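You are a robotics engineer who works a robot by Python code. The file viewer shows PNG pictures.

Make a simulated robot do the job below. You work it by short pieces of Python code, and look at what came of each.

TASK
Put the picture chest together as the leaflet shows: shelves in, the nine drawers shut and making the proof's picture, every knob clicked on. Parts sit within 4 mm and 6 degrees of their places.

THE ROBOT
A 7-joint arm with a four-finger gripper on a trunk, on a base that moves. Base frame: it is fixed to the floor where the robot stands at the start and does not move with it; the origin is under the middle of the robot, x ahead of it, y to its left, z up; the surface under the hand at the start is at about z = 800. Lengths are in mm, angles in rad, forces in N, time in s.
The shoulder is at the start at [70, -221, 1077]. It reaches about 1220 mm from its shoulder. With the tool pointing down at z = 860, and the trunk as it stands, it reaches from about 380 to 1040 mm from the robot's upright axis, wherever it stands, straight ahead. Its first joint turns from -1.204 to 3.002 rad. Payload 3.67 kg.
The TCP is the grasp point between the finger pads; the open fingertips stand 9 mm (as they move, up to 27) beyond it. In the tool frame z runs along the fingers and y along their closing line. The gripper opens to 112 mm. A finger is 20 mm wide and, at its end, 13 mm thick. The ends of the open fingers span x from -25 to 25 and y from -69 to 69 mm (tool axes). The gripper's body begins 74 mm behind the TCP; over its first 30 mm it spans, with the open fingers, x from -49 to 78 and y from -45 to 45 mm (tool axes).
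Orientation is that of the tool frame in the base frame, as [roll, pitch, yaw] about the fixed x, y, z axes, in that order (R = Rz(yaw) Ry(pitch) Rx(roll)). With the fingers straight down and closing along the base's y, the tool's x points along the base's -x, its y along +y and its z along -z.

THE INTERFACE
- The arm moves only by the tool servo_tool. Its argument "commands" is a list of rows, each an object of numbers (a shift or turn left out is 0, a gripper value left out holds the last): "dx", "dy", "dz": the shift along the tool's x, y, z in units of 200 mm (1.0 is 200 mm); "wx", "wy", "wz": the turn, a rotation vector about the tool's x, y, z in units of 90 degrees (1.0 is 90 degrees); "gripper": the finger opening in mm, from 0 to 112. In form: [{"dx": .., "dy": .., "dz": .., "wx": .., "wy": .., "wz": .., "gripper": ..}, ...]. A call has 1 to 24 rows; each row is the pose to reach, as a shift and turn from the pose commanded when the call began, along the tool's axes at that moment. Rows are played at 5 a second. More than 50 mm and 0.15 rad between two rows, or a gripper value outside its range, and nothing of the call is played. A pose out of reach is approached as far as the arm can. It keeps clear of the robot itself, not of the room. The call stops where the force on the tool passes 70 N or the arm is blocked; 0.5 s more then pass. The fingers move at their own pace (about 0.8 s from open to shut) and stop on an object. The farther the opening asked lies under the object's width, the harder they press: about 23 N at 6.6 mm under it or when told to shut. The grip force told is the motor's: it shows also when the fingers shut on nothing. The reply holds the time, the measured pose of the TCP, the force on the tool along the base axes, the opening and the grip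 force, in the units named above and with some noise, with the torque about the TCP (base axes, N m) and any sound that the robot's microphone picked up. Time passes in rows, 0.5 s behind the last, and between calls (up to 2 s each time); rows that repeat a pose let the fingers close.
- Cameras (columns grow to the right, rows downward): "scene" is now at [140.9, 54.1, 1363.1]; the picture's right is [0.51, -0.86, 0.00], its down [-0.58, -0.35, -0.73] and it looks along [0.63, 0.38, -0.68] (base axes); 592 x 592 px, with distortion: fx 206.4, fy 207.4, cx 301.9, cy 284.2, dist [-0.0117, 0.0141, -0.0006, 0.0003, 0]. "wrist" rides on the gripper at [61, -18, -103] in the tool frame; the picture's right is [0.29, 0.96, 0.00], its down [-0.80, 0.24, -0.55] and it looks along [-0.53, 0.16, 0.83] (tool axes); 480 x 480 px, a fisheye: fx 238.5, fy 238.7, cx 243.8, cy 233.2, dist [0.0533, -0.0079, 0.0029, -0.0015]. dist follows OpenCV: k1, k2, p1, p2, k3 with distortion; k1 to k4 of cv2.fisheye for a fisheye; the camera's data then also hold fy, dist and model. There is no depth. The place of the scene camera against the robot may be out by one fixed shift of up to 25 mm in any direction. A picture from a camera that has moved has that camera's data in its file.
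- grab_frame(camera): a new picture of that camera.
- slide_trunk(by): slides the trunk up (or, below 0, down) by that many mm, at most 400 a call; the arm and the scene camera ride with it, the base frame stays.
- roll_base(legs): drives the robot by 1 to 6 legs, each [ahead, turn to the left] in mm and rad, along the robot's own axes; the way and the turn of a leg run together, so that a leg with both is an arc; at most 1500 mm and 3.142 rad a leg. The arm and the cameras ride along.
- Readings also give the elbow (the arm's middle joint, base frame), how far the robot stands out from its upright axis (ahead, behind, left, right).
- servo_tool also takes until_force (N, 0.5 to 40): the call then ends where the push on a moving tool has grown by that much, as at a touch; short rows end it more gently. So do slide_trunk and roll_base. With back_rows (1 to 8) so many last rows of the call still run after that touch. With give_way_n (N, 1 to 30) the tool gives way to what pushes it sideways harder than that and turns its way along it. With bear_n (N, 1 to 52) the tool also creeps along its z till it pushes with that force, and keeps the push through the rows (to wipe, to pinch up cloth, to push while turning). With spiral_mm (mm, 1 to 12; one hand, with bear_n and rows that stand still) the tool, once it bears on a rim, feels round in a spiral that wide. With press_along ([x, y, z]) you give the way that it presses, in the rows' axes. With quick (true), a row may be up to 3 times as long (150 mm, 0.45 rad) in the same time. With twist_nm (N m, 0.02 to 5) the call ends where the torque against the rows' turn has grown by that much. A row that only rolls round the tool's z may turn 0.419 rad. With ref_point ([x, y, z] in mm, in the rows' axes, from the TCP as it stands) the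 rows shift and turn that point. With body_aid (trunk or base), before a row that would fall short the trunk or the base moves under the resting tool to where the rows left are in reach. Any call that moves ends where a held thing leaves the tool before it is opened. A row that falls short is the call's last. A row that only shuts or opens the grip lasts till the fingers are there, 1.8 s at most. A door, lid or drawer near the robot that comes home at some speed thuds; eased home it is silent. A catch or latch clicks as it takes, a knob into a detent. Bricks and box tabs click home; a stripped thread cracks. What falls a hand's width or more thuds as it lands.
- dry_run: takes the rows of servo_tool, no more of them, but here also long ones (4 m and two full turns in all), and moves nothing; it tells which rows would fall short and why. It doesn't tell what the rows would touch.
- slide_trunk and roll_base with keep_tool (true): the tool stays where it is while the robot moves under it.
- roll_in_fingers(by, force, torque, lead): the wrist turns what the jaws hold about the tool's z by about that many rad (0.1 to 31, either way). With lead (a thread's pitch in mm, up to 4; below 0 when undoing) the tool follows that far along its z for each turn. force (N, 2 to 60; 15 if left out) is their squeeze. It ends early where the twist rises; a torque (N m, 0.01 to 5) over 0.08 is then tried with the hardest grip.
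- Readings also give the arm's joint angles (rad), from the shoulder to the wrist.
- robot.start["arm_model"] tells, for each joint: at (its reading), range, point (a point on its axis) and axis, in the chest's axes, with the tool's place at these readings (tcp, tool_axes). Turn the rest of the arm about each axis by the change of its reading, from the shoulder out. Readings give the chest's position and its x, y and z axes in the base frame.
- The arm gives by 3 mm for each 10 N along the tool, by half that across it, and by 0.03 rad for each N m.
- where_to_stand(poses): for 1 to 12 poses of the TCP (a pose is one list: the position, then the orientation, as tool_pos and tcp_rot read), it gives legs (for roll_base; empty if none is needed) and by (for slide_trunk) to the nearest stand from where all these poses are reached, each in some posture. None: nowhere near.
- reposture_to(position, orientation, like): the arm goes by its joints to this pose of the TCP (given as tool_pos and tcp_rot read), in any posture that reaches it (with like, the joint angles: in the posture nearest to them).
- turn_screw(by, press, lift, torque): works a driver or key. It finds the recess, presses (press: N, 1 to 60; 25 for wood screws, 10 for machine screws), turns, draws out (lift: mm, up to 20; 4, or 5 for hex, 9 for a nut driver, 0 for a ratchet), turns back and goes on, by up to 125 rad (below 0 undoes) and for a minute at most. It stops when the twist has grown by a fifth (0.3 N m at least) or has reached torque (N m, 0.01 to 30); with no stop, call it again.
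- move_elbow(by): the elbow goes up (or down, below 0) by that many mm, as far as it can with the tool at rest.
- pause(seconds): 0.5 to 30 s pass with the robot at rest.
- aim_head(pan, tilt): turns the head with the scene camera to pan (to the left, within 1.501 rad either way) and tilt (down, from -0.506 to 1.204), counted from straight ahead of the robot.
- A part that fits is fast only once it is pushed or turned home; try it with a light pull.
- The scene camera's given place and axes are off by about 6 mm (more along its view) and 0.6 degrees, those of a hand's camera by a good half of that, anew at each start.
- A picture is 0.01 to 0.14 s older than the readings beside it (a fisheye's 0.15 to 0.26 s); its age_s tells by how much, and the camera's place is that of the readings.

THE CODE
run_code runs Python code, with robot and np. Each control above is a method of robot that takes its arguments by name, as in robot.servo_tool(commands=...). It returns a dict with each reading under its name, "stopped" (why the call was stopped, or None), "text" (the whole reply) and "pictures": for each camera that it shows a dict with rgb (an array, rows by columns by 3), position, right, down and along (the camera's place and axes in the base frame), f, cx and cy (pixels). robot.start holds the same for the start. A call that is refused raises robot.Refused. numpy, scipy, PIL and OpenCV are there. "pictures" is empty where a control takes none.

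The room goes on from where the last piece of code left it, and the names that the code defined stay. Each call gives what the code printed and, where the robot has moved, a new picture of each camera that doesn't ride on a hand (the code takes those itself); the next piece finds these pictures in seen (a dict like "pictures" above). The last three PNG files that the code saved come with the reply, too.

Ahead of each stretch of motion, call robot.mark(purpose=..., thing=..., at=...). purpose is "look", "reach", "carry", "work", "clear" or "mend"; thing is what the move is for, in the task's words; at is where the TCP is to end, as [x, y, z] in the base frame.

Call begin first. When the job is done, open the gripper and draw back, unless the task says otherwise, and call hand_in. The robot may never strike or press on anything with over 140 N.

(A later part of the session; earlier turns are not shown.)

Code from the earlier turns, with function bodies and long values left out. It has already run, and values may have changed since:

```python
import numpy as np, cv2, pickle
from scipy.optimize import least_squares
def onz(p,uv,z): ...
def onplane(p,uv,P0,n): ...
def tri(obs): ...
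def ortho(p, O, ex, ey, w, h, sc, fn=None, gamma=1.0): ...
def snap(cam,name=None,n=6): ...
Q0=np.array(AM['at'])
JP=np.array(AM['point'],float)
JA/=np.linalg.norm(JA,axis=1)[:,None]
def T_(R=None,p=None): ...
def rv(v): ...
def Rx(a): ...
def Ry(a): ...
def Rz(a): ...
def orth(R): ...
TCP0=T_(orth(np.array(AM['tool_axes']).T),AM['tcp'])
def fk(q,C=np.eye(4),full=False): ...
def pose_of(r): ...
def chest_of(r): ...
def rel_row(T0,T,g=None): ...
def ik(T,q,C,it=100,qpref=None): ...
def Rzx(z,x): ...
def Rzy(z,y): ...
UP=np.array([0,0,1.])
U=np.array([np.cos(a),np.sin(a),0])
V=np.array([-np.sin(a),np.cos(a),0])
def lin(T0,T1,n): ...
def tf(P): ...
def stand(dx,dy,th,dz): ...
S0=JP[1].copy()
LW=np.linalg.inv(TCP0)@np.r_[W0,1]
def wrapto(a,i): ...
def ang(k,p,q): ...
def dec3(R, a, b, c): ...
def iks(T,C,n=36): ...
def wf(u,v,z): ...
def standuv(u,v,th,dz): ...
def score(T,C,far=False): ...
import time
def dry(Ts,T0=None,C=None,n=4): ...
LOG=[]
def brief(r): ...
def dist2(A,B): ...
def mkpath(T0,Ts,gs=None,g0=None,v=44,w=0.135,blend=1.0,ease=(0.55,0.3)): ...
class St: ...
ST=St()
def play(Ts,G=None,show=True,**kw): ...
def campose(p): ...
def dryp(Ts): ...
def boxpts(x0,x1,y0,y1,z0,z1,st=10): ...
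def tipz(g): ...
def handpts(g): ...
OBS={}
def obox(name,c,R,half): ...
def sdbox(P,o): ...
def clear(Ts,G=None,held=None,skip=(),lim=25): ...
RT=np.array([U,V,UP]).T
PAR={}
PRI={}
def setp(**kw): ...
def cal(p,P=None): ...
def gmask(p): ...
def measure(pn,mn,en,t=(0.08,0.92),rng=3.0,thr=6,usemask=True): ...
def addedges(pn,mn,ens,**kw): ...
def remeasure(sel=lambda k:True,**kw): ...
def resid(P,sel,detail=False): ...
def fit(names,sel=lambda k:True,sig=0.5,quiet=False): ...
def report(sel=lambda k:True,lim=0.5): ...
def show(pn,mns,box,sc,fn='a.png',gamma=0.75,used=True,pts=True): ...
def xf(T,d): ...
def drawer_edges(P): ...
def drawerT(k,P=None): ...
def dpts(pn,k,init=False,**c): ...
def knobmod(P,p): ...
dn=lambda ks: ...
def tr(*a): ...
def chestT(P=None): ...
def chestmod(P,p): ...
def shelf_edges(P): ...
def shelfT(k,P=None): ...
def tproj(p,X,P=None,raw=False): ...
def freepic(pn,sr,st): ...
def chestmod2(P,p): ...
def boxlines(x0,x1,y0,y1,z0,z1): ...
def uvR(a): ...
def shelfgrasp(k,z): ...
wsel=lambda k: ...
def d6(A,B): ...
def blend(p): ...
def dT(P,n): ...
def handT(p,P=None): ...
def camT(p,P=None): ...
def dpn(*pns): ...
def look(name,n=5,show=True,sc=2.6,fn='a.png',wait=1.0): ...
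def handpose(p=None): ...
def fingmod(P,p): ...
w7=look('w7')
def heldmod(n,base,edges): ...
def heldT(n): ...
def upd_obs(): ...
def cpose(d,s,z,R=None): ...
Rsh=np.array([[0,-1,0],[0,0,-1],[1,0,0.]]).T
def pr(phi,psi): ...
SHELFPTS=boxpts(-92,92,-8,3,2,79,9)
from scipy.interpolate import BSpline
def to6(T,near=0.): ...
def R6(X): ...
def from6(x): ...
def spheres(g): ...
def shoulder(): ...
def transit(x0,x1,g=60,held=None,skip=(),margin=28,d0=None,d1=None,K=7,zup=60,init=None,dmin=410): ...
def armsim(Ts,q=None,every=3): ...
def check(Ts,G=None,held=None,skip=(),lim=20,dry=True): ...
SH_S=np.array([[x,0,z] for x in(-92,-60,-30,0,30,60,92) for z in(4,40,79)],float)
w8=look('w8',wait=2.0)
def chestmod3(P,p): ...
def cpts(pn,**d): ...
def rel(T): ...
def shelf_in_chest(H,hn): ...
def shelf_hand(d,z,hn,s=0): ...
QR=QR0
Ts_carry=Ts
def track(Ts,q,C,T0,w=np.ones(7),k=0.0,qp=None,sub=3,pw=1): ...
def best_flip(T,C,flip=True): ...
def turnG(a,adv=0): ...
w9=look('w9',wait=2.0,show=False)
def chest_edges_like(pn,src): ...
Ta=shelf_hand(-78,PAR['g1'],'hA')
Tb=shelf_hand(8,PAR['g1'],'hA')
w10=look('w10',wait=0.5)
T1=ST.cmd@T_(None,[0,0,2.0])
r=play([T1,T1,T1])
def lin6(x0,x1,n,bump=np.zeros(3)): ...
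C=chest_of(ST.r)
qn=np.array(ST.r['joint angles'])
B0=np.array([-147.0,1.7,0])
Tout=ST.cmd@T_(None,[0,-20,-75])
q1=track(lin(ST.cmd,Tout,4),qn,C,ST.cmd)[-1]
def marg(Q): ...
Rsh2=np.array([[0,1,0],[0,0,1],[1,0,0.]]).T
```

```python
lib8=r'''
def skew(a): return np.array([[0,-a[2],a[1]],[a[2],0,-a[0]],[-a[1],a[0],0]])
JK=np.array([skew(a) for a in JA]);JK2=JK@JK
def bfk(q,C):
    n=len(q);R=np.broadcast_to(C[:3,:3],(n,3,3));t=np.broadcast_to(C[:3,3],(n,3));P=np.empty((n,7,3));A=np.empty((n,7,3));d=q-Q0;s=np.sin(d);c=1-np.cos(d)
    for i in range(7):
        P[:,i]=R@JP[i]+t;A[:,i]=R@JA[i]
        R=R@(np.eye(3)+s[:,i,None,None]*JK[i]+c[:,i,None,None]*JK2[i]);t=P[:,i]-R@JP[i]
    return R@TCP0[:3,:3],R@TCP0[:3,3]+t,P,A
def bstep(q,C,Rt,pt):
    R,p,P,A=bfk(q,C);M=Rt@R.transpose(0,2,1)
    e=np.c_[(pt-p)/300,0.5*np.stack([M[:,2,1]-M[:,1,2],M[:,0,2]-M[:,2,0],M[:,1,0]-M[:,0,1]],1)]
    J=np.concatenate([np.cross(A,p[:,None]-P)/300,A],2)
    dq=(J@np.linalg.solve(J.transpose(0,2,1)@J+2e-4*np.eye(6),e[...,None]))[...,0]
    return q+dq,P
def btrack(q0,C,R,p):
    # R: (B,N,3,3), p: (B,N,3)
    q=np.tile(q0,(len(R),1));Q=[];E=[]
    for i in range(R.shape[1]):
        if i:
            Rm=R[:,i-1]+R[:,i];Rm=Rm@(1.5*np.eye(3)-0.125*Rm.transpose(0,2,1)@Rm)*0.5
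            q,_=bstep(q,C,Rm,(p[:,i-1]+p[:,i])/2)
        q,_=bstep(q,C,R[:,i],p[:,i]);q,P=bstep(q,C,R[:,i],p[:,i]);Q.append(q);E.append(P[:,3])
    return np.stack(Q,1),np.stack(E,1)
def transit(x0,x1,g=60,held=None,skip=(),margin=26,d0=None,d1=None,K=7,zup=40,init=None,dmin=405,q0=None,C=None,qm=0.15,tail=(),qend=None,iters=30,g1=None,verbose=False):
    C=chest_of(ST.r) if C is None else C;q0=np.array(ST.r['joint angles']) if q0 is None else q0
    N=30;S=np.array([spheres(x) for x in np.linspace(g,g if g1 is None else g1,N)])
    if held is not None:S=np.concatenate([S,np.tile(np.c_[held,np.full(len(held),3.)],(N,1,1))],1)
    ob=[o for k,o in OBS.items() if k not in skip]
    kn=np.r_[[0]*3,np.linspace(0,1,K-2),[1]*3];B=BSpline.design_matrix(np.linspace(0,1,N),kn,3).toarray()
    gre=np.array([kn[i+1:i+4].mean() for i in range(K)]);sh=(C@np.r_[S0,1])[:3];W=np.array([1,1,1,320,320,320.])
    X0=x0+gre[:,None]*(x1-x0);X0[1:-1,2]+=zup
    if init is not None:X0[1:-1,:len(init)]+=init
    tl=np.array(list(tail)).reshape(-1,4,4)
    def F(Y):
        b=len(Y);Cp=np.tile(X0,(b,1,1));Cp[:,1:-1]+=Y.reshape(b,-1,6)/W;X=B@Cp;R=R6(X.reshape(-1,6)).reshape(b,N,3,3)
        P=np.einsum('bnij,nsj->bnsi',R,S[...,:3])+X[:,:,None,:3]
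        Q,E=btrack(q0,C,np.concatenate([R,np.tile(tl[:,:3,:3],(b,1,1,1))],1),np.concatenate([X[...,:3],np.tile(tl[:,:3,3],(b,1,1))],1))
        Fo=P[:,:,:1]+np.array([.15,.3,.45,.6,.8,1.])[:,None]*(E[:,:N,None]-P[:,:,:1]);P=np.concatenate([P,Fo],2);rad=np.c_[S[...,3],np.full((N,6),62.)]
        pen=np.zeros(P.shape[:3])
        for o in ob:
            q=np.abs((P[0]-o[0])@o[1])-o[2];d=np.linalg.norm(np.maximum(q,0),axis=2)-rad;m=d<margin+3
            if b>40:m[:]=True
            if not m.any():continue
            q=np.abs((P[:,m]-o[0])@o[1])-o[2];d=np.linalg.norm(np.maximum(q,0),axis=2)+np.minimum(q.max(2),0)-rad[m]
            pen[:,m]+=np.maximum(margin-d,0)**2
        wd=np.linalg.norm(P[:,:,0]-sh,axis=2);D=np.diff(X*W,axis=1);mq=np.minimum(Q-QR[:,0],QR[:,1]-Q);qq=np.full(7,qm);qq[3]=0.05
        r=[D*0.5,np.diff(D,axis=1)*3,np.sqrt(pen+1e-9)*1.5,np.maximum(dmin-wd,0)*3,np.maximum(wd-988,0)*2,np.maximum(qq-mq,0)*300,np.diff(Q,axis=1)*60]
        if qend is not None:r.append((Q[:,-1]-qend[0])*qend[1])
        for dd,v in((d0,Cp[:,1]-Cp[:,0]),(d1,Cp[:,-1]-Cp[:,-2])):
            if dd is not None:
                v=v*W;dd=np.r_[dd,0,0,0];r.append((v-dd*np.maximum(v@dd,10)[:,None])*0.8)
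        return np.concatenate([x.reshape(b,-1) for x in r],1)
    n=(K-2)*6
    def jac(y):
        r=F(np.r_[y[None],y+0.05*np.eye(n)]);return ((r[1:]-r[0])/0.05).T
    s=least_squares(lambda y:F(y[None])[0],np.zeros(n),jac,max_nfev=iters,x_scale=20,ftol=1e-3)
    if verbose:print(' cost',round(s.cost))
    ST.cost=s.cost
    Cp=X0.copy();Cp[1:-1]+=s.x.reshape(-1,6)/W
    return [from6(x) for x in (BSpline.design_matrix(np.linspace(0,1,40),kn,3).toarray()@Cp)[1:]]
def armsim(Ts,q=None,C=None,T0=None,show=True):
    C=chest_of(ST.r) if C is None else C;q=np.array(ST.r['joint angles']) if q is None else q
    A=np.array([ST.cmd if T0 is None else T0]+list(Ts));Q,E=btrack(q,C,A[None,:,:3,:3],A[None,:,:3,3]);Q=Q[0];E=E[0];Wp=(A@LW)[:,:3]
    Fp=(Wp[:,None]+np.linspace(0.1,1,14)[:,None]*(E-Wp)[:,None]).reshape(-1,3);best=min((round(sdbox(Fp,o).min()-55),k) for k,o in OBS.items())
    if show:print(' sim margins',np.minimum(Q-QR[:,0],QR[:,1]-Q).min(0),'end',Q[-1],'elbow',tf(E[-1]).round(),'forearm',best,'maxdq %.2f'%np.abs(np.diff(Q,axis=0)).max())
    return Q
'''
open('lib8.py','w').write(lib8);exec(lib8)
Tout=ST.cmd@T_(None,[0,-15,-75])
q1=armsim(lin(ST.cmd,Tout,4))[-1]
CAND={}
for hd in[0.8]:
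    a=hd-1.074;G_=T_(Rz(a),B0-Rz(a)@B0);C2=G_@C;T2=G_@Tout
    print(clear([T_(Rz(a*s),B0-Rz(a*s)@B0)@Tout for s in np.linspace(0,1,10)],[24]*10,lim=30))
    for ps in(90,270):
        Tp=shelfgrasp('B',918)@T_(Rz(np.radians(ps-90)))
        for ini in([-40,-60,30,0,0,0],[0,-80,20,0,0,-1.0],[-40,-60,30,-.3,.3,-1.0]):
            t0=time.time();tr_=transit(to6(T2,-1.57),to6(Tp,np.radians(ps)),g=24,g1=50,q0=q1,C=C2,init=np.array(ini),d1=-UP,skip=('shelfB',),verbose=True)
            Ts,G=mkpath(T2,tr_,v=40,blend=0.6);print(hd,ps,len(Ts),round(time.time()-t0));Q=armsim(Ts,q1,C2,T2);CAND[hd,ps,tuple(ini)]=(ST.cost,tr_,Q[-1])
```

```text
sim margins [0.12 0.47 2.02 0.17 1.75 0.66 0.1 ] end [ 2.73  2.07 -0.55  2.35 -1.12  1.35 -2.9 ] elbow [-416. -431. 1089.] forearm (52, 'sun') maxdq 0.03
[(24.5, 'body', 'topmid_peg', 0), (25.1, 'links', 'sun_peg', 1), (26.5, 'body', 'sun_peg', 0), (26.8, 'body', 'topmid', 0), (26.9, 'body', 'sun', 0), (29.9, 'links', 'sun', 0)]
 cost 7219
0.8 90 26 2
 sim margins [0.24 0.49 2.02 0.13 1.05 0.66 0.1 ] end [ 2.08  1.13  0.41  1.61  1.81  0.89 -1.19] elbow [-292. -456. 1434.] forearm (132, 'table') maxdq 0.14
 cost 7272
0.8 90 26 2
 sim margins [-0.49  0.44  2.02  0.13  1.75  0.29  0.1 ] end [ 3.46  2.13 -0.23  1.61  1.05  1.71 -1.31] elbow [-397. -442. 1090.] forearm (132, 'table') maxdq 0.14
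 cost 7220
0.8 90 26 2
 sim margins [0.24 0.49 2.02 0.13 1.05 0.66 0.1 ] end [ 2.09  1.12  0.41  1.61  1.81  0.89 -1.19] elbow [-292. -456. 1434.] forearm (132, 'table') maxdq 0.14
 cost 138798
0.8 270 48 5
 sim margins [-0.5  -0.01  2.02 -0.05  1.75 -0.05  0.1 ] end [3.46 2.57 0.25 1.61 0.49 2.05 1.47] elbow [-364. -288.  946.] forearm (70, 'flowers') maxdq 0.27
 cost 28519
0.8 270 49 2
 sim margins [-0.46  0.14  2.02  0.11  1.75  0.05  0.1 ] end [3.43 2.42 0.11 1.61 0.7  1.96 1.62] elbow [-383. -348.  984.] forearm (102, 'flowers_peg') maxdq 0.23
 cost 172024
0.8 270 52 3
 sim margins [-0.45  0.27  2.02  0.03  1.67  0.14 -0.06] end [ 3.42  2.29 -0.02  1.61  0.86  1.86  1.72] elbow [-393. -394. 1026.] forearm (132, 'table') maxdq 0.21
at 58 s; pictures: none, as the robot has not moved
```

```python
Tout=ST.cmd@T_(None,[0,-35,-95])
Tso,Gso=mkpath(ST.cmd,[ST.cmd@T_(None,[0,0,-55]),Tout],[24,24],24,v=25)
q1=armsim(Tso)[-1];print(dryp(Tso))
hd=0.8;a=hd-1.074;G_=T_(Rz(a),B0-Rz(a)@B0);C2=G_@C;T2=G_@Tout;print(tf(T2[:3,3]))
Tp=shelfgrasp('B',985)@T_(Rz(np.pi));Ti=cpose(-100,0,979,Rsh2)
for q,m,E in iks(Tp,C2,36):
    if q[5]>0 and q[1]<1.3 and E[2]>1380 and tf(E)[1]<-200:
        L=[fk(q1+(q-q1)*s,C2) for s in np.linspace(0,1,30)];P=np.array([tf(t[:3,3]) for t in L]);d=P[-1]-P[0];d/=np.linalg.norm(d)
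        dev=np.linalg.norm(np.cross(P-P[0],d),axis=1).max()
        Tg=Tp@T_(None,[0,0,102]);Tl=Tp@T_(None,[0,0,65])
        qq=armsim(lin(Tp,Tg,4)+lin(Tg,Tl,2),q,C2,Tp,show=False)[-1]
        print(q,tf(E).round(),'dev %.0f'%dev,P.min(0).round(),P.max(0).round(),clear(L,[24]*30,lim=45)[:3])
        armsim(lin6(to6(Tl,4.7),to6(Ti,1.57),24,-50*U+30*UP-50*V)+lin(Ti,Ti@T_(None,[0,0,100]),3),qq,C2,Tl)
```

```text
sim margins [0.12 0.47 2.02 0.11 1.74 0.62 0.08] end [ 2.69  2.05 -0.54  2.41 -1.12  1.39 -2.92] elbow [-418. -438. 1101.] forearm (52, 'sun') maxdq 0.05
every row is in reach
[-162.69 -134.49  966.76]
[2.02 1.28 0.72 1.66 1.67 1.16 1.98] [-345. -491. 1397.] dev 230 [-163. -483.  859.] [  73. -134.  985.] [(-22.2, 'cam', 'flowers', 11), (-14.2, 'body', 'flowers', 10), (-2.5, 'links', 'flowers', 8)]
 sim margins [ 0.91  0.86  1.86  0.03  1.19 -0.    1.02] end [ 1.58  0.76  0.55  2.23 -0.55  1.8   0.76] elbow [-139. -320. 1320.] forearm (95, 'sun') maxdq 0.16
[ 2.24  0.45 -0.38  1.66 -3.07  0.51  1.04] [-159. -216. 1608.] dev 69 [-163. -347.  936.] [  73. -134.  991.] [(38.5, 'tips', 'trunk', 17), (43.5, 'body', 'flowers_peg', 14), (43.6, 'body', 'flowers', 12)]
 sim margins [ 0.57  0.2   2.13  0.03 -0.78 -0.19  1.72] end [ 1.79 -0.2  -0.14  2.23 -2.85 -1.96 -1.28] elbow [ -74.  134. 1421.] forearm (102, 'topmid') maxdq 0.14
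[ 2.29  0.57 -0.27  1.66  2.86  0.52  1.31] [-187. -269. 1605.] dev 346 [-249. -478.  773.] [  73. -134.  985.] [(-50.0, 'tips', 'table', 8), (-39.1, 'links', 'table', 9), (-18.8, 'body', 'flowers', 10)]
 sim margins [ 0.61  0.01  2.05  0.03 -0.82 -0.1   1.69] end [ 1.75 -0.39 -0.26  2.23  3.59 -1.88 -1.07] elbow [-109.  222. 1397.] forearm (97, 'topmid') maxdq 0.15
[ 2.32  0.69 -0.17  1.66  2.55  0.58  1.54] [-215. -319. 1591.] dev 316 [-206. -473.  785.] [  73. -134.  985.] [(-50.0, 'tips', 'table', 10), (-28.2, 'links', 'table', 10), (-22.2, 'body', 'flowers', 11)]
 sim margins [ 0.62 -0.14  1.98  0.03 -0.95 -0.    1.46] end [ 1.7  -0.53 -0.37  2.23  3.69 -1.8  -0.93] elbow [-143.  281. 1370.] forearm (94, 'topmid') maxdq 0.19
[ 2.34  0.81 -0.06  1.66  2.3   0.67  1.71] [-244. -366. 1568.] dev 290 [-172. -469.  797.] [  73. -134.  985.] [(-40.2, 'tips', 'table', 10), (-22.5, 'cam', 'flowers', 15), (-22.5, 'links', 'flowers', 8)]
 sim margins [ 0.61 -0.24  1.92  0.03 -1.02  0.07  1.29] end [ 1.65 -0.63 -0.46  2.23  3.75 -1.74 -0.83] elbow [-170.  317. 1347.] forearm (92, 'topmid') maxdq 0.33
[2.34 0.94 0.06 1.66 2.1  0.78 1.83] [-273. -408. 1536.] dev 267 [-163. -466.  810.] [  73. -134.  985.] [(-25.8, 'tips', 'table', 10), (-22.9, 'body', 'flowers', 11), (-22.7, 'links', 'flowers', 8)]
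 sim margins [ 0.22  1.05  2.12  0.03  0.77 -0.07  0.93] end [ 1.65  0.67  0.45  2.23 -0.48  1.86  0.86] elbow [-115. -282. 1347.] forearm (97, 'sun') maxdq 0.33
[2.31 1.06 0.21 1.66 1.93 0.9  1.91] [-299. -444. 1496.] dev 249 [-163. -466.  823.] [  73. -134.  985.] [(-22.6, 'body', 'flowers', 11), (-21.0, 'cam', 'flowers', 14), (-20.1, 'links', 'flowers', 8)]
 sim margins [-0.24  0.31  1.79  0.03  0.93  0.85  1.09] end [ 3.21  2.26 -0.75  2.23 -0.9   1.06 -0.02] elbow [-472. -400. 1000.] forearm (84, 'sun') maxdq 0.19
[2.22 1.18 0.41 1.66 1.79 1.02 1.95] [-324. -472. 1449.] dev 236 [-163. -470.  839.] [  73. -134.  985.] [(-22.7, 'body', 'flowers', 11), (-21.0, 'cam', 'flowers', 11), (-15.3, 'links', 'flowers', 8)]
 sim margins [-0.19  0.27  1.86  0.03  1.06  0.9   1.05] end [ 3.16  2.3  -0.68  2.23 -0.9   1.02 -0.06] elbow [-489. -389.  985.] forearm (85, 'sun') maxdq 0.15
at 58 s; pictures: scene
```

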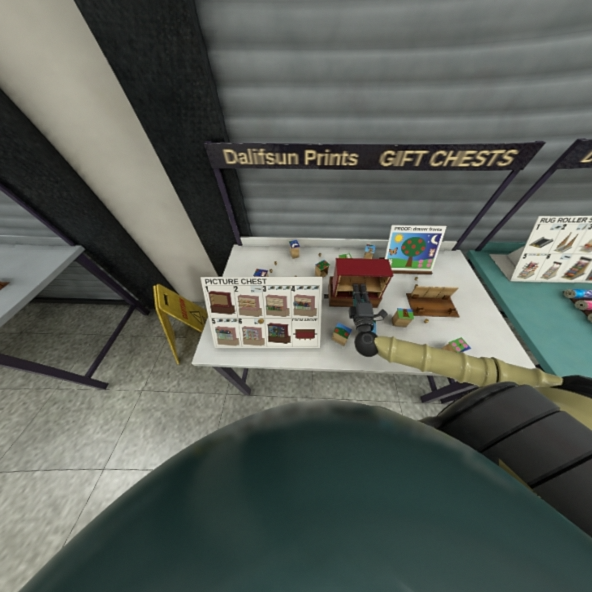

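```python
lib8=lib8.replace("def btrack(",'''def smin(Q,C):
    R,p,P,A=bfk(Q.reshape(-1,7),C);J=np.concatenate([np.cross(A,P[:,5:6]-P)/300,A],2)
    return np.sqrt(np.abs(np.linalg.eigvalsh(J.transpose(0,2,1)@J)[:,0])).reshape(Q.shape[:-1])
def btrack(''',1)
lib8=lib8.replace("np.diff(Q,axis=1)*60]","np.diff(Q,axis=1)*60,np.maximum(s0-smin(Q,C),0)*800,np.maximum(Q[...,1]-q2max,0)*300]").replace("g1=None,verbose=False","g1=None,verbose=False,s0=0.2,q2max=1.35")
lib8=lib8.replace("'maxdq %.2f'%np.abs(np.diff(Q,axis=0)).max())","'maxdq %.2f smin %.2f q2max %.2f'%(np.abs(np.diff(Q,axis=0)).max(),smin(Q,C).min(),Q[:,1].max()))")
open('lib8.py','w').write(lib8);exec(lib8)
print(smin(track(Ts_carry,w7['read']['joint angles'],chest_of(w8['read']),w7['hand']),C))
def robust(Ts,q,C,T0,n=24):
    A=np.array([T0]+list(Ts));rs=np.random.RandomState(1);R=np.tile(A[:,:3,:3],(n,1,1,1));p=A[None,:,:3,3]+rs.randn(n,1,3)*6+np.cumsum(rs.randn(n,len(A),3),1)*1.5
    Q,E=btrack(q,C,R,p);return Q[:,-1].std(0).max().round(2),np.minimum(Q-QR[:,0],QR[:,1]-Q).min((0,1))
CAND={}
rs=np.random.RandomState(0)
for hd in[0.7,0.8,0.9]:
    a=hd-1.074;G_=T_(Rz(a),B0-Rz(a)@B0);C2=G_@C;T2=G_@Tout
    for ps in(90,):
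        Tp=shelfgrasp('B',918)@T_(Rz(np.radians(ps-90)))
        for j in range(5):
            ini=np.array([-40,-60,30,0,0,0])+rs.randn(6)*[30,40,20,.15,.15,.4]
            tr_=transit(to6(T2,-1.57),to6(Tp,np.radians(ps)),g=24,g1=50,q0=q1,C=C2,init=ini,d1=-UP,skip=('shelfB',),q2max=3,qm=0.1,qend=(np.array([2.1,1.1,.4,1.6,1.8,.9,-1.2]),60))
            Ts,G=mkpath(T2,tr_,v=40,blend=0.6);print(hd,ps,j,len(Ts),round(ST.cost),robust(Ts,q1,C2,T2));Q=armsim(Ts,q1,C2,T2);CAND[hd,ps,j]=(ST.cost,tr_,Q[-1])
```

```text
[0.38 0.36 0.33 0.36 0.42 0.48 0.52 0.54 0.53 0.52 0.5  0.48 0.47 0.46 0.46 0.47 0.49 0.52 0.55 0.58 0.62 0.58 0.53 0.49 0.46 0.43 0.42 0.42 0.42
 0.42]
0.7 90 0 28 22683 (np.float64(0.04), array([0.24, 0.43, 1.95, 0.06, 1.71, 0.61, 0.05]))
 sim margins [0.27 0.48 1.98 0.09 1.74 0.62 0.08] end [ 1.94  0.07 -0.59  1.56  0.93 -0.66  0.46] elbow [ -94.  -81. 1505.] forearm (140, 'proof') maxdq 0.22 smin 0.20 q2max 2.05
0.7 90 1 26 7556 (np.float64(0.04), array([0.25, 0.48, 2.  , 0.02, 0.93, 0.6 , 0.05]))
 sim margins [0.27 0.51 2.02 0.05 0.98 0.62 0.08] end [ 1.99  0.97  0.48  1.56  1.88  0.86 -1.22] elbow [-288. -445. 1443.] forearm (145, 'proof') maxdq 0.22 smin 0.18 q2max 2.05
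0.7 90 2 28 22759 (np.float64(0.04), array([0.2 , 0.43, 1.95, 0.02, 1.71, 0.61, 0.05]))
 sim margins [0.25 0.48 1.98 0.05 1.74 0.62 0.08] end [ 1.94  0.08 -0.58  1.56  0.93 -0.66  0.46] elbow [ -95.  -83. 1506.] forearm (140, 'proof') maxdq 0.24 smin 0.19 q2max 2.05
0.7 90 3 28 22660 (np.float64(0.04), array([0.24, 0.43, 1.94, 0.06, 1.71, 0.61, 0.05]))
 sim margins [0.27 0.47 1.97 0.09 1.74 0.62 0.08] end [ 1.94  0.07 -0.59  1.56  0.94 -0.67  0.46] elbow [ -94.  -79. 1504.] forearm (140, 'proof') maxdq 0.23 smin 0.19 q2max 2.05
0.7 90 4 27 22708 (np.float64(0.03), array([0.21, 0.41, 1.93, 0.05, 1.71, 0.61, 0.04]))
 sim margins [0.27 0.47 1.97 0.08 1.74 0.62 0.08] end [ 1.93  0.06 -0.6   1.56  0.95 -0.67  0.45] elbow [ -93.  -77. 1502.] forearm (140, 'proof') maxdq 0.25 smin 0.20 q2max 2.05
0.8 90 0 26 7578 (np.float64(0.27), array([-0.47,  0.41,  2.  ,  0.04,  0.98,  0.3 ,  0.05]))
 sim margins [0.27 0.51 2.02 0.08 1.03 0.62 0.08] end [ 2.1   1.11  0.38  1.61  1.83  0.88 -1.2 ] elbow [-288. -453. 1440.] forearm (145, 'proof') maxdq 0.19 smin 0.19 q2max 2.05
0.8 90 1 26 45445 (np.float64(0.05), array([-0.52,  0.27,  2.  ,  0.03,  1.71,  0.16,  0.05]))
 sim margins [-0.47  0.37  2.02  0.06  1.74  0.24  0.08] end [ 3.43  2.19 -0.14  1.61  0.98  1.77 -1.35] elbow [-396. -426. 1064.] forearm (137, 'proof') maxdq 0.20 smin 0.26 q2max 2.19
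0.8 90 2 27 44799 (np.float64(0.05), array([-0.53,  0.25,  2.  ,  0.03,  1.71,  0.16,  0.04]))
 sim margins [-0.47  0.32  2.02  0.05  1.74  0.25  0.08] end [ 3.44  2.18 -0.15  1.61  0.99  1.76 -1.34] elbow [-396. -428. 1068.] forearm (137, 'proof') maxdq 0.22 smin 0.47 q2max 2.24
0.8 90 3 26 7950 (np.float64(0.38), array([-0.51,  0.43,  2.  ,  0.03,  0.97,  0.29,  0.05]))
 sim margins [0.27 0.51 2.02 0.06 1.03 0.62 0.08] end [ 2.1   1.11  0.38  1.61  1.84  0.87 -1.2 ] elbow [-288. -452. 1441.] forearm (145, 'proof') maxdq 0.18 smin 0.19 q2max 2.05
0.8 90 4 26 7598 (np.float64(0.38), array([-0.51,  0.42,  2.  ,  0.06,  0.96,  0.28,  0.05]))
 sim margins [0.27 0.51 2.02 0.09 1.02 0.62 0.08] end [ 2.1   1.11  0.37  1.61  1.84  0.87 -1.2 ] elbow [-287. -451. 1442.] forearm (145, 'proof') maxdq 0.18 smin 0.18 q2max 2.05
0.9 90 0 27 8105 (np.float64(0.05), array([0.23, 0.48, 2.  , 0.02, 1.05, 0.61, 0.04]))
 sim margins [0.27 0.51 2.02 0.05 1.11 0.62 0.08] end [ 2.27  1.28  0.25  1.65  1.75  0.93 -1.18] elbow [-299. -464. 1423.] forearm (144, 'proof') maxdq 0.19 smin 0.18 q2max 2.05
0.9 90 1 27 21720 (np.float64(0.04), array([0.16, 0.48, 1.87, 0.02, 1.71, 0.61, 0.04]))
 sim margins [0.22 0.51 1.9  0.05 1.74 0.62 0.08] end [ 1.99  0.3  -0.67  1.65  0.96 -0.61  0.36] elbow [ -60.  -84. 1521.] forearm (139, 'proof') maxdq 0.24 smin 0.19 q2max 2.05
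0.9 90 2 28 21490 (np.float64(0.04), array([0.18, 0.47, 1.87, 0.06, 1.71, 0.61, 0.05]))
 sim margins [0.23 0.51 1.9  0.09 1.74 0.62 0.08] end [ 1.99  0.3  -0.67  1.65  0.97 -0.61  0.36] elbow [ -59.  -83. 1520.] forearm (139, 'proof') maxdq 0.24 smin 0.17 q2max 2.05
0.9 90 3 28 21510 (np.float64(0.04), array([0.17, 0.47, 1.87, 0.04, 1.71, 0.61, 0.05]))
 sim margins [0.23 0.51 1.89 0.07 1.74 0.62 0.08] end [ 1.99  0.29 -0.67  1.65  0.97 -0.62  0.35] elbow [ -59.  -81. 1519.] forearm (139, 'proof') maxdq 0.24 smin 0.17 q2max 2.05
0.9 90 4 27 7613 (np.float64(0.5), array([-0.38,  0.48,  2.  ,  0.05,  1.1 ,  0.42,  0.04]))
 sim margins [0.27 0.51 2.02 0.09 1.14 0.62 0.08] end [ 2.25  1.3   0.29  1.65  1.73  0.95 -1.17] elbow [-303. -468. 1415.] forearm (144, 'proof') maxdq 0.13 smin 0.20 q2max 2.05
at 58 s; pictures: none, as the robot has not moved
```

```python
robot.mark(purpose='clear',thing='shelf',at=Tout[:3,3].tolist())
r=play([ST.cmd.copy()]+Tso,[24]+Gso)
w11=look('w11',wait=0,show=True)
print(clear([T_(Rz(-0.374*s),B0-Rz(-0.374*s)@B0)@Tout for s in np.linspace(0,1,10)],[24]*10,lim=50))
```

```text
{'clock': 59.9, 'stopped': None, 'force': [-0.7, -0.2, 0.7], 'moment': [-0.03, -0.01, 0.0], 'grip_width': 24.1, 'grip_force': 0.1} 
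  uvz [-92.07  13.3  969.3 ] q [2.705, 2.046, -0.55, 2.409, -1.115, 1.388, -2.922] elbow [-416.14 -436.74 1104.2 ]
   joints allow a turn about the tool's z of : [6.109, 0.0]
w11 hand [-92.44  13.41 968.88] hand-cmd [0.52 0.92 2.12 1.29 0.09 2.9 ] F [-0.7, -0.2, 0.7] g 24.1
[(44.7, 'body', 'topmid_peg', 0), (46.8, 'body', 'topmid', 0), (47.6, 'links', 'sun_peg', 0), (48.2, 'body', 'sun', 0)]
at 60 s; pictures: scene, a.png
```

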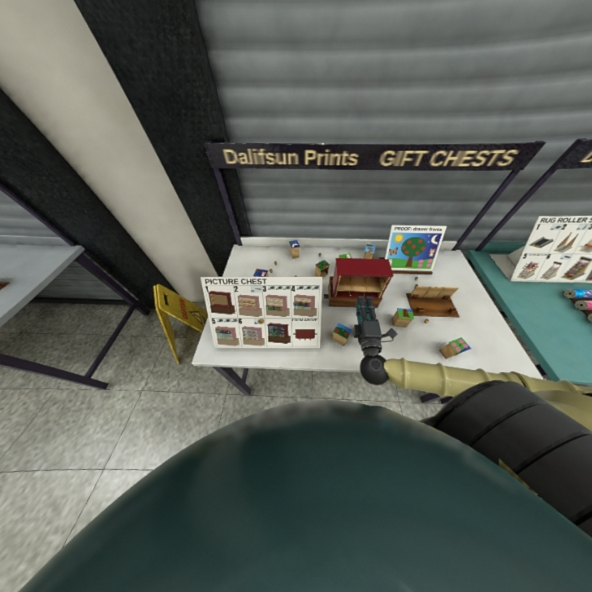

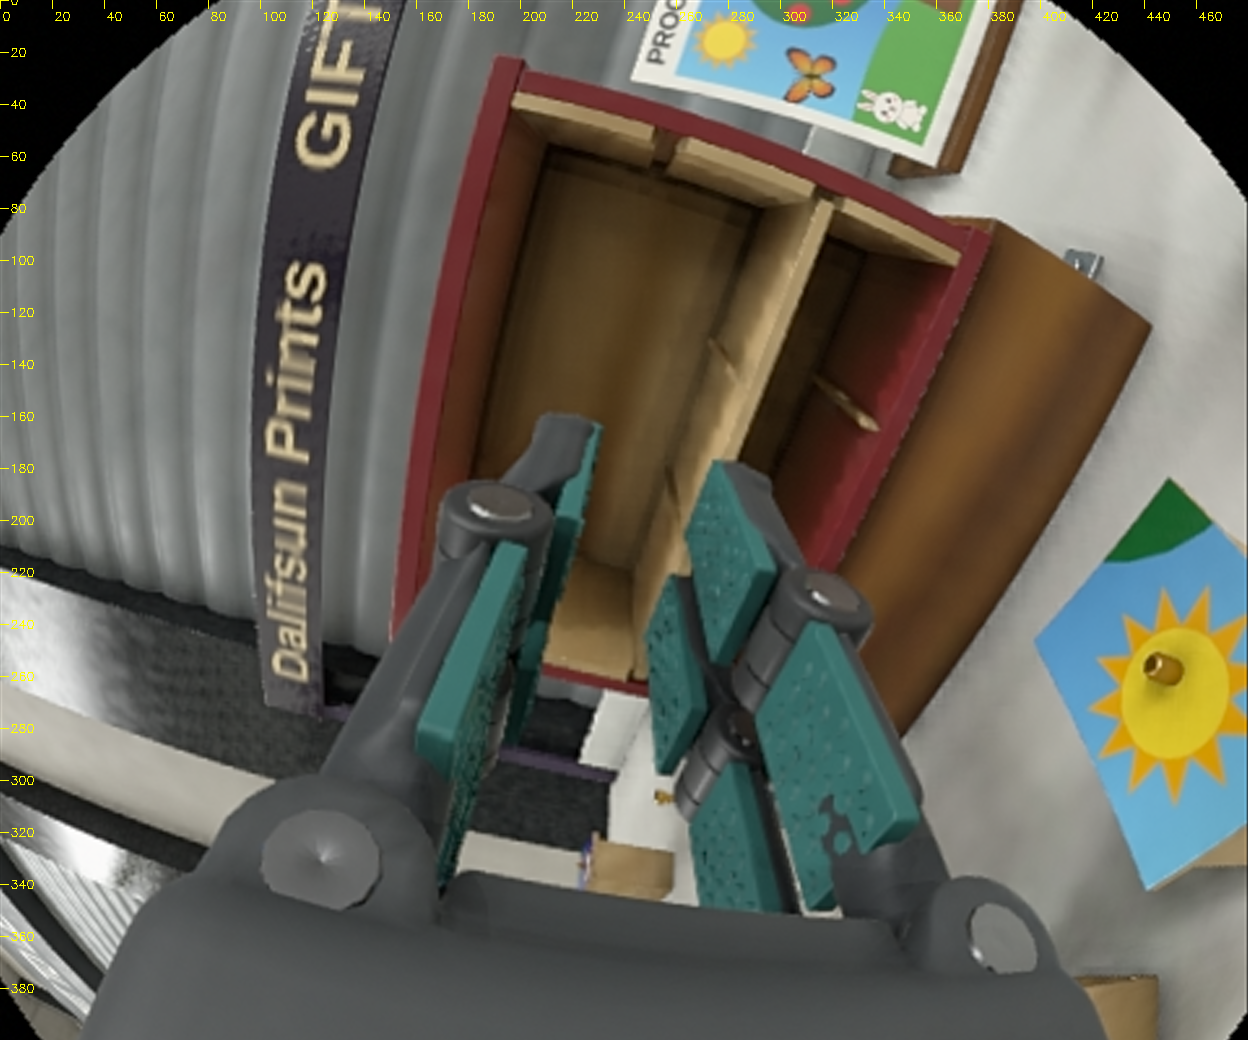

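```python
robot.mark(purpose='reach',thing='second shelf',at=(T_(Rz(-0.374),B0-Rz(-0.374)@B0)@Tout)[:3,3].tolist())
r=robot.roll_base(legs=[[0,-0.374]]);LOG.append(r);ST.r=r;brief(r);print(r['robot x, y, heading'])
ST.cmd=handpose();C=chest_of(ST.r);q1=np.array(ST.r['joint angles'])
ref=CAND[0.7,90,1][1]
Tp=shelfgrasp('B',918)
Xr=np.array([to6(t,p) for t,p in zip(ref,np.linspace(-1.5,1.57,len(ref)))]);x0=to6(ST.cmd,-1.57);x1=to6(Tp,1.57)
gre=np.array([1/12,.25,.5,.75,11/12]);ini=np.array([Xr[int(g*39)-1]-(x0+g*(x1-x0)) for g in gre]);ini[:,2]-=40
CAND2=[]
for s0_ in(0.2,0.24,0.28):
    tr_=transit(x0,x1,g=24,g1=50,init=ini,d1=-UP,skip=('shelfB',),q2max=3,qm=0.1,s0=s0_,qend=(np.array([2.0,1.0,.48,1.56,1.88,.86,-1.2]),60))
    Ts,G=mkpath(ST.cmd,tr_,[None]*(len(tr_)-1)+[None],24,v=40,blend=0.6);print(s0_,len(Ts),round(ST.cost),robust(Ts,q1,C,ST.cmd));Q=armsim(Ts);CAND2.append((Ts,Q))
    print(clear(Ts,[50]*len(Ts),lim=25))
```

```text
{'clock': 61.9, 'stopped': None, 'force': [-0.9, 0.1, -1.0], 'moment': [0.0, 0.02, -0.02], 'grip_width': 24.1, 'grip_force': 0.0} 
  uvz [-197.11 -185.35  967.7 ] q [2.705, 2.046, -0.55, 2.409, -1.115, 1.388, -2.92] elbow [-664.46 -487.22 1104.7 ]
[-149.6, 1.2, 0.699]
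Traceback (most recent call last):
  File "code51", line 11, in <module>
    tr_=transit(x0,x1,g=24,g1=50,init=ini,d1=-UP,skip=('shelfB',),q2max=3,qm=0.1,s0=s0_,qend=(np.array([2.0,1.0,.48,1.56,1.88,.86,-1.2]),60))
ValueError: operands could not be broadcast together with shapes (5,5) (5,6) (5,5)
at 62 s; pictures: scene
```

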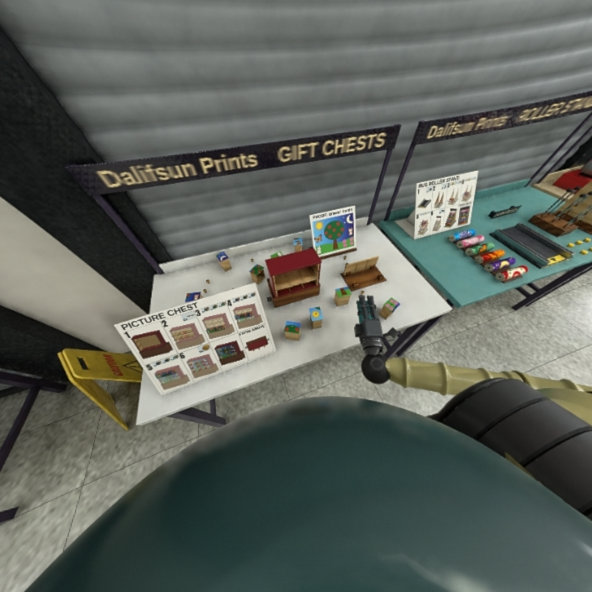

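```python
lib8=lib8.replace("X0[1:-1,:len(init)]+=init","X0[1:-1,:np.shape(init)[-1]]+=init");open('lib8.py','w').write(lib8);exec(lib8)
CAND2=[]
for s0_ in(0.2,0.24,0.28):
    tr_=transit(x0,x1,g=24,g1=50,init=ini,d1=-UP,skip=('shelfB',),q2max=3,qm=0.1,s0=s0_,qend=(np.array([2.0,1.0,.48,1.56,1.88,.86,-1.2]),60))
    Ts,G=mkpath(ST.cmd,tr_,v=40,blend=0.6);print(s0_,len(Ts),round(ST.cost),robust(Ts,q1,C,ST.cmd));Q=armsim(Ts);CAND2.append((Ts,Q))
    print(clear(Ts,[50]*len(Ts),lim=25))
Ts,Q=CAND2[0]
for t,q,s in zip(Ts,Q[1:],smin(Q[1:],C)):print(tf(t[:3,3]).round(),q,round(s,2))
```

```text
0.2 26 7341 (np.float64(0.45), array([-0.66,  0.26,  1.96,  0.05,  0.91,  0.2 ,  0.05]))
 sim margins [0.27 0.52 2.02 0.09 0.97 0.62 0.09] end [ 1.99  0.96  0.48  1.56  1.89  0.86 -1.22] elbow [-287. -445. 1444.] forearm (145, 'proof') maxdq 0.17 smin 0.19 q2max 2.04
[(20.1, 'tips', 'shelfB', 23)]
0.24 26 7525 (np.float64(0.32), array([-0.63,  0.26,  1.99,  0.05,  0.9 ,  0.21,  0.05]))
 sim margins [0.27 0.52 2.02 0.08 0.96 0.62 0.09] end [ 2.    0.95  0.47  1.56  1.9   0.85 -1.22] elbow [-286. -443. 1446.] forearm (145, 'proof') maxdq 0.19 smin 0.22 q2max 2.04
[(19.5, 'tips', 'shelfB', 23)]
0.28 26 7869 (np.float64(0.05), array([0.24, 0.48, 1.99, 0.06, 0.88, 0.6 , 0.05]))
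 sim margins [0.27 0.52 2.02 0.09 0.94 0.62 0.09] end [ 2.01  0.94  0.44  1.56  1.92  0.84 -1.23] elbow [-282. -439. 1451.] forearm (145, 'proof') maxdq 0.19 smin 0.26 q2max 2.04
[(19.0, 'tips', 'shelfB', 23), (24.7, 'tips', 'flowers', 6)]
[-196. -195.  965.] [ 2.68  2.01 -0.52  2.41 -1.06  1.37 -2.84] 0.58
[-191. -212.  962.] [ 2.65  1.94 -0.47  2.42 -0.96  1.34 -2.7 ] 0.53
[-186. -228.  958.] [ 2.61  1.88 -0.41  2.43 -0.85  1.31 -2.56] 0.46
[-179. -242.  955.] [ 2.57  1.81 -0.36  2.43 -0.74  1.27 -2.42] 0.39
[-172. -256.  951.] [ 2.53  1.73 -0.3   2.42 -0.63  1.24 -2.27] 0.31
[-163. -267.  949.] [ 2.49  1.65 -0.25  2.42 -0.52  1.2  -2.12] 0.23
[-154. -278.  947.] [ 2.47  1.55 -0.23  2.4  -0.42  1.16 -1.95] 0.19
[-144. -287.  946.] [ 2.5   1.46 -0.24  2.39 -0.31  1.11 -1.81] 0.2
[-133. -295.  945.] [ 2.54  1.42 -0.25  2.37 -0.2   1.04 -1.71] 0.22
[-121. -302.  945.] [ 2.58  1.4  -0.24  2.34 -0.07  0.97 -1.65] 0.23
[-110. -307.  944.] [ 2.59  1.39 -0.21  2.31  0.07  0.92 -1.62] 0.22
[ -97. -313.  944.] [ 2.58  1.39 -0.14  2.28  0.22  0.87 -1.61] 0.2
[ -85. -317.  944.] [ 2.53  1.38 -0.06  2.25  0.36  0.85 -1.6 ] 0.2
[ -72. -321.  944.] [ 2.47  1.36  0.03  2.21  0.5   0.82 -1.56] 0.24
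[ -60. -325.  944.] [ 2.42  1.32  0.09  2.16  0.63  0.79 -1.51] 0.3
[ -48. -328.  943.] [ 2.38  1.28  0.15  2.12  0.76  0.77 -1.47] 0.36
[ -35. -331.  942.] [ 2.34  1.24  0.19  2.07  0.89  0.74 -1.42] 0.4
[ -22. -333.  941.] [ 2.3   1.2   0.23  2.02  1.03  0.73 -1.39] 0.42
[ -10. -336.  939.] [ 2.26  1.16  0.26  1.97  1.16  0.72 -1.36] 0.42
[   3. -338.  937.] [ 2.22  1.12  0.3   1.91  1.29  0.72 -1.34] 0.42
[  17. -340.  935.] [ 2.18  1.09  0.33  1.85  1.43  0.73 -1.32] 0.43
[  30. -342.  932.] [ 2.14  1.06  0.37  1.79  1.55  0.75 -1.3 ] 0.45
[  44. -343.  929.] [ 2.09  1.03  0.41  1.72  1.67  0.78 -1.28] 0.47
[  58. -345.  925.] [ 2.05  1.    0.45  1.64  1.78  0.82 -1.25] 0.5
[  68. -346.  921.] [ 2.01  0.97  0.47  1.59  1.86  0.85 -1.23] 0.51
[  73. -347.  918.] [ 1.99  0.96  0.48  1.56  1.89  0.86 -1.22] 0.52
at 62 s; pictures: none, as the robot has not moved
```

```python
def run(Ts,G=None,Q=None,tol=0.3,**kw):
    G=[None]*len(Ts) if G is None else G
    nch=int(np.ceil(len(Ts)/24));k=int(np.ceil(len(Ts)/nch))
    for i in range(0,len(Ts),k):
        r=play(Ts[i:i+k],G[i:i+k],show=False,**kw);j=min(i+k,len(Ts))
        if r['stopped'] or 'short' in r['text']:print('STOPPED');brief(r);return False
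        if Q is not None and np.abs(Q[j]-r['joint angles']).max()>tol:
            print('posture differs at row',j,Q[j])
            if j<len(Ts):brief(r);return False
    brief(r);return True
Ts,Q=CAND2[2];G=list(np.linspace(24,50,len(Ts)))
print(dryp(Ts))
robot.mark(purpose='reach',thing='second shelf',at=shelfgrasp('B',883)[:3,3].tolist())
if run(Ts,G,Q):
    w12=look('w12',wait=1.5,show=False)
    addedges('w12','B',[('frontp',.03,.97),('endL',.3,.7),('endR',.3,.7),('Lr',.1,.9)])
    setp(B_v=PAR['B_v'])
    for rg in(5,3,2):
        remeasure(lambda k:k[0]=='w12',rng=rg);fit(dpn('w12'),lambda k:k[0]=='w12',quiet=rg>2)
    print(np.linalg.inv(handT(w12))@shelfT('B'))
    show('w12',['B'],(100,0,480,340),3.6,'a.png')
```

```text
every row is in reach
{'clock': 68.1, 'stopped': None, 'force': [0.1, 0.3, 0.2], 'moment': [0.02, -0.02, 0.0], 'grip_width': 50.0, 'grip_force': 0.1} 
  uvz [  73.19 -346.22  920.1 ] q [2.007, 0.941, 0.449, 1.562, 1.915, 0.841, -1.223] elbow [-283.43 -438.32 1451.9 ]
   joints allow a turn about the tool's z of : [4.712, -1.745]
w12 hand [  73.32 -346.34  920.26] hand-cmd [ 0.68  0.3   2.26 -2.9  -1.9  -1.95] F [0.4, -0.2, -0.1] g 50.0
w12rx=0.52(1.18) w12ry=0.46(1.18) w12rz=-0.66(1.03) w12tx=0.60(0.24) w12ty=0.75(0.12) w12tz=-0.21(0.34) | rms 0.22
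[[ 0.    1.   -0.   -0.8 ]
 [ 1.   -0.    0.02 -1.48]
 [ 0.02 -0.   -1.   37.9 ]
 [ 0.    0.    0.    1.  ]]
at 70 s; pictures: scene, a.png
```

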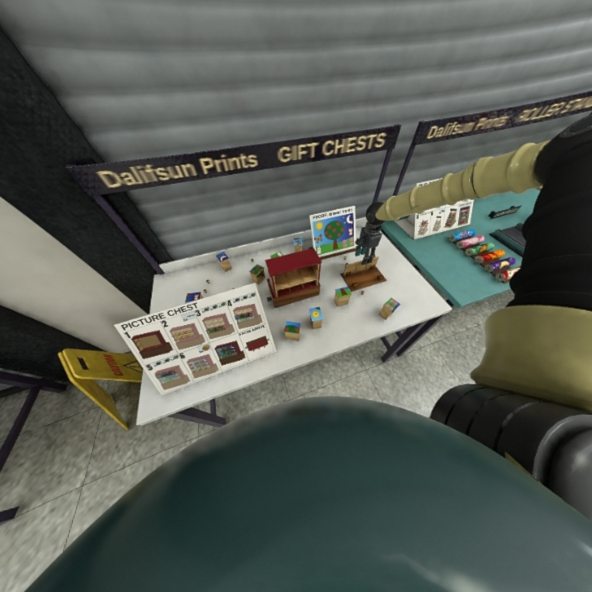

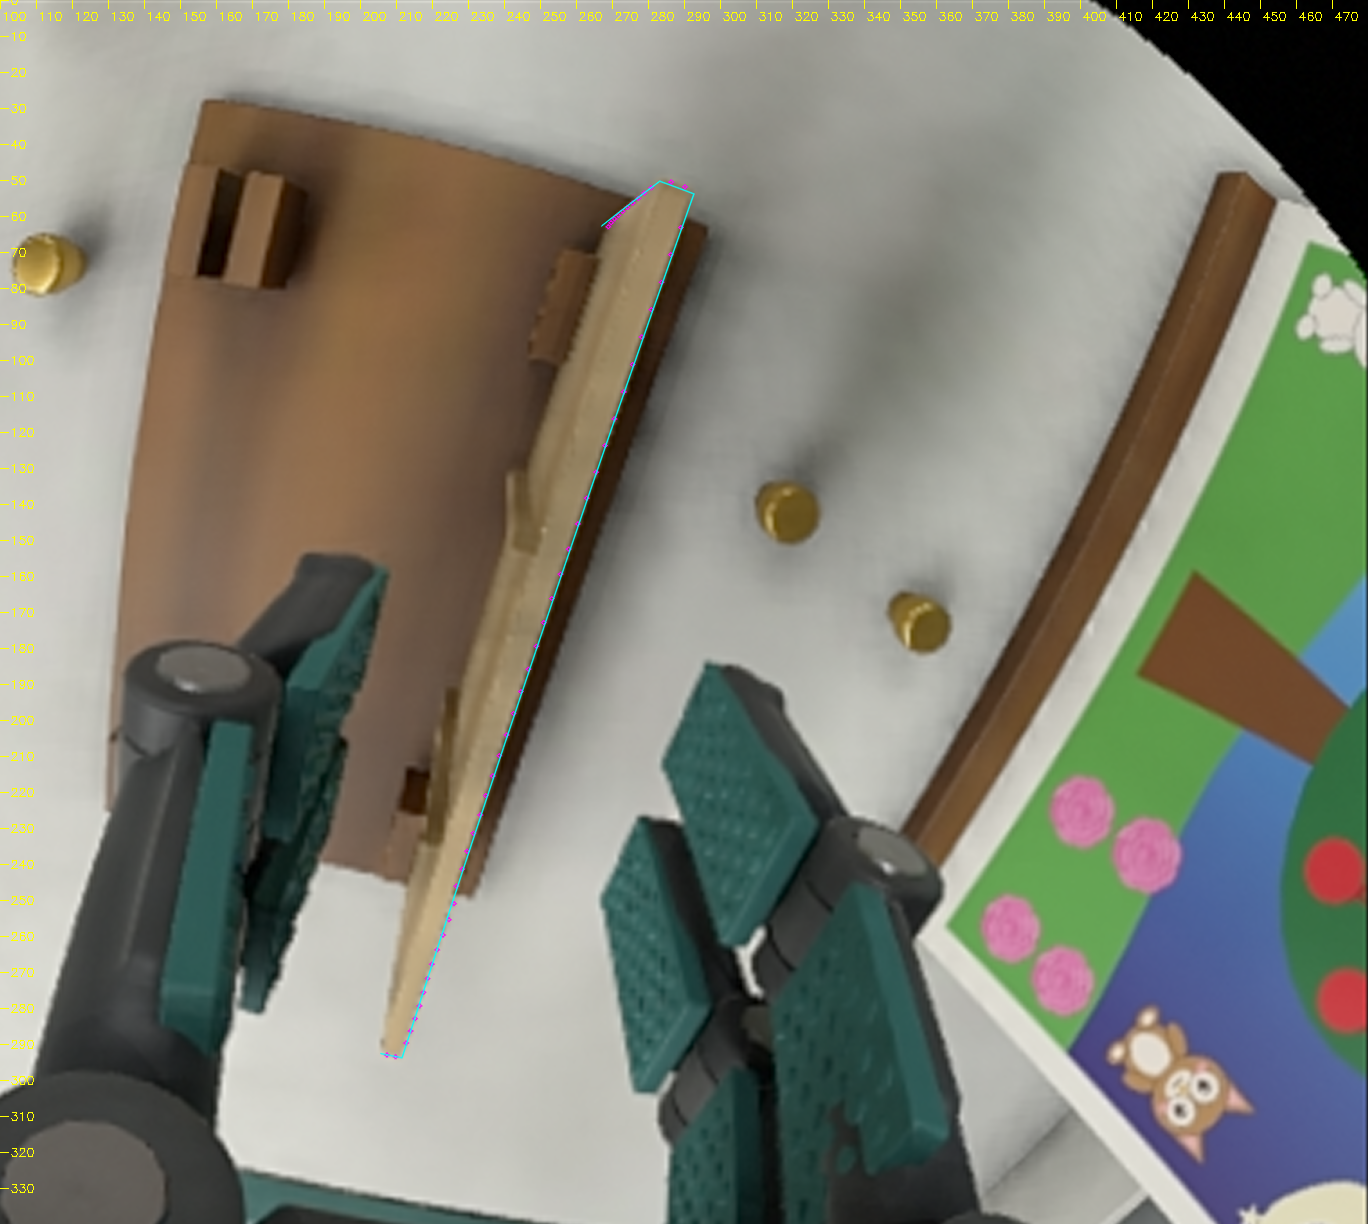

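```python
ST.cmd=handT(w12)
Tg=shelfgrasp('B',PAR['sz']+0.5)
Ts,G=mkpath(ST.cmd,[Tg],[22],50,v=14);Ts+=[Tg];G+=[0]
robot.mark(purpose='reach',thing='second shelf',at=Tg[:3,3].tolist())
r=play(Ts,G);w13=look('w13',wait=0.5,show=False)
hB=heldmod('hB',heldT('hA'),shelf_edges);PRI['hBtx']=(0,0.3);PRI['hBry']=(0,5);PRI['hBrz']=(0,3)
addedges('w13','hB',[('frontp',.62,.97),('endL',.3,.7),('endR',.3,.7),('Lr',.1,.9)])
for rg in(5,3,2):
    remeasure(lambda k:k[0]=='w13',rng=rg);fit(hB,lambda k:k[0]=='w13',quiet=rg>2)
show('w13',['hB'],(170,20,400,345),4,'a.png')
OBS.pop('shelfB');upd_obs()
for i,(u_,v_) in enumerate([(-8,-280),(-8,-415),(72,-280),(72,-415)]):obox('blk%d'%i,wf(u_,v_,815),RT,[12,14,13])
Tpre=shelf_hand(-90,PAR['g2'],'hB')
T0=ST.cmd.copy();Tl=T_(T0[:3,:3],T0[:3,3]+[0,0,35]);ql=armsim([Tl],show=False)[-1]
tr_=transit(to6(Tl,1.57),to6(Tpre,-1.57),g=6,held=SH_S,d0=UP,init=-60*U,q0=ql,tail=lin(Tpre,shelf_hand(5,PAR['g2'],'hB'),3),s0=0.28,verbose=True)
Ts,G=mkpath(T0,[Tl]+tr_,v=[18]+[40]*len(tr_),blend=0.6,ease=(0.5,0.25))
print(len(Ts),clear(Ts,held=SHELFPTS,lim=22));Q=armsim(Ts);print(robust(Ts,np.array(ST.r['joint angles']),chest_of(ST.r),ST.cmd));armsim(Ts+lin(Tpre,shelf_hand(5,PAR['g2'],'hB'),3));print(dryp(Ts+[shelf_hand(5,PAR['g2'],'hB')]))
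```

```text
{'clock': 71.6, 'stopped': None, 'force': [0.4, -0.9, 0.0], 'moment': [-0.01, 0.0, -0.02], 'grip_width': 5.2, 'grip_force': 21.4} 
  uvz [  71.67 -347.43  881.2 ] q [1.929, 0.923, 0.464, 1.527, 1.916, 0.796, -1.232] elbow [-267.85 -433.41 1431.3 ]
   joints allow a turn about the tool's z of : [4.712, -1.745]
w13 hand [  71.77 -347.43  881.64] hand-cmd [-0.87 -0.79 -1.43  0.06  2.47 -1.84] F [0.4, 0.8, -0.3] g 5.2
hBrx=11.51(8.13) hBry=3.34(4.13) hBrz=0.04(2.25) hBtx=-0.02(0.20) hBty=-0.88(0.38) hBtz=2.60(0.56) | rms 0.13
 cost 15792
30 [(-10.6, 'held', 'blk3', 0), (-9.7, 'held', 'blk2', 0), (6.4, 'held', 'rack', 0), (6.8, 'held', 'chest', 29), (13.4, 'held', 'table', 0)]
 sim margins [0.61 1.03 2.04 0.05 0.95 0.06 0.57] end [ 1.52  0.63  0.53  2.33 -0.61  1.95 -2.43] elbow [-159. -321. 1296.] forearm (128, 'proof') maxdq 0.15 smin 0.29 q2max 1.36
(np.float64(0.03), array([0.54, 0.99, 2.02, 0.01, 0.93, 0.01, 0.55]))
 sim margins [0.61 1.03 1.98 0.05 0.95 0.06 0.57] end [ 1.59  0.63  0.59  2.18 -0.51  1.75 -2.37] elbow [-156. -320. 1326.] forearm (92, 'sun') maxdq 0.15 smin 0.29 q2max 1.36
would fall short: row 23 (row 23: joint 3, 6 at its end (1 is at the shoulder); short by 23.0 mm and 4.59 rad; another posture of the arm reaches the last pose; with body_aid the robot looks for a place from which the rows are in reach)
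at 72 s; pictures: scene, a.png
```

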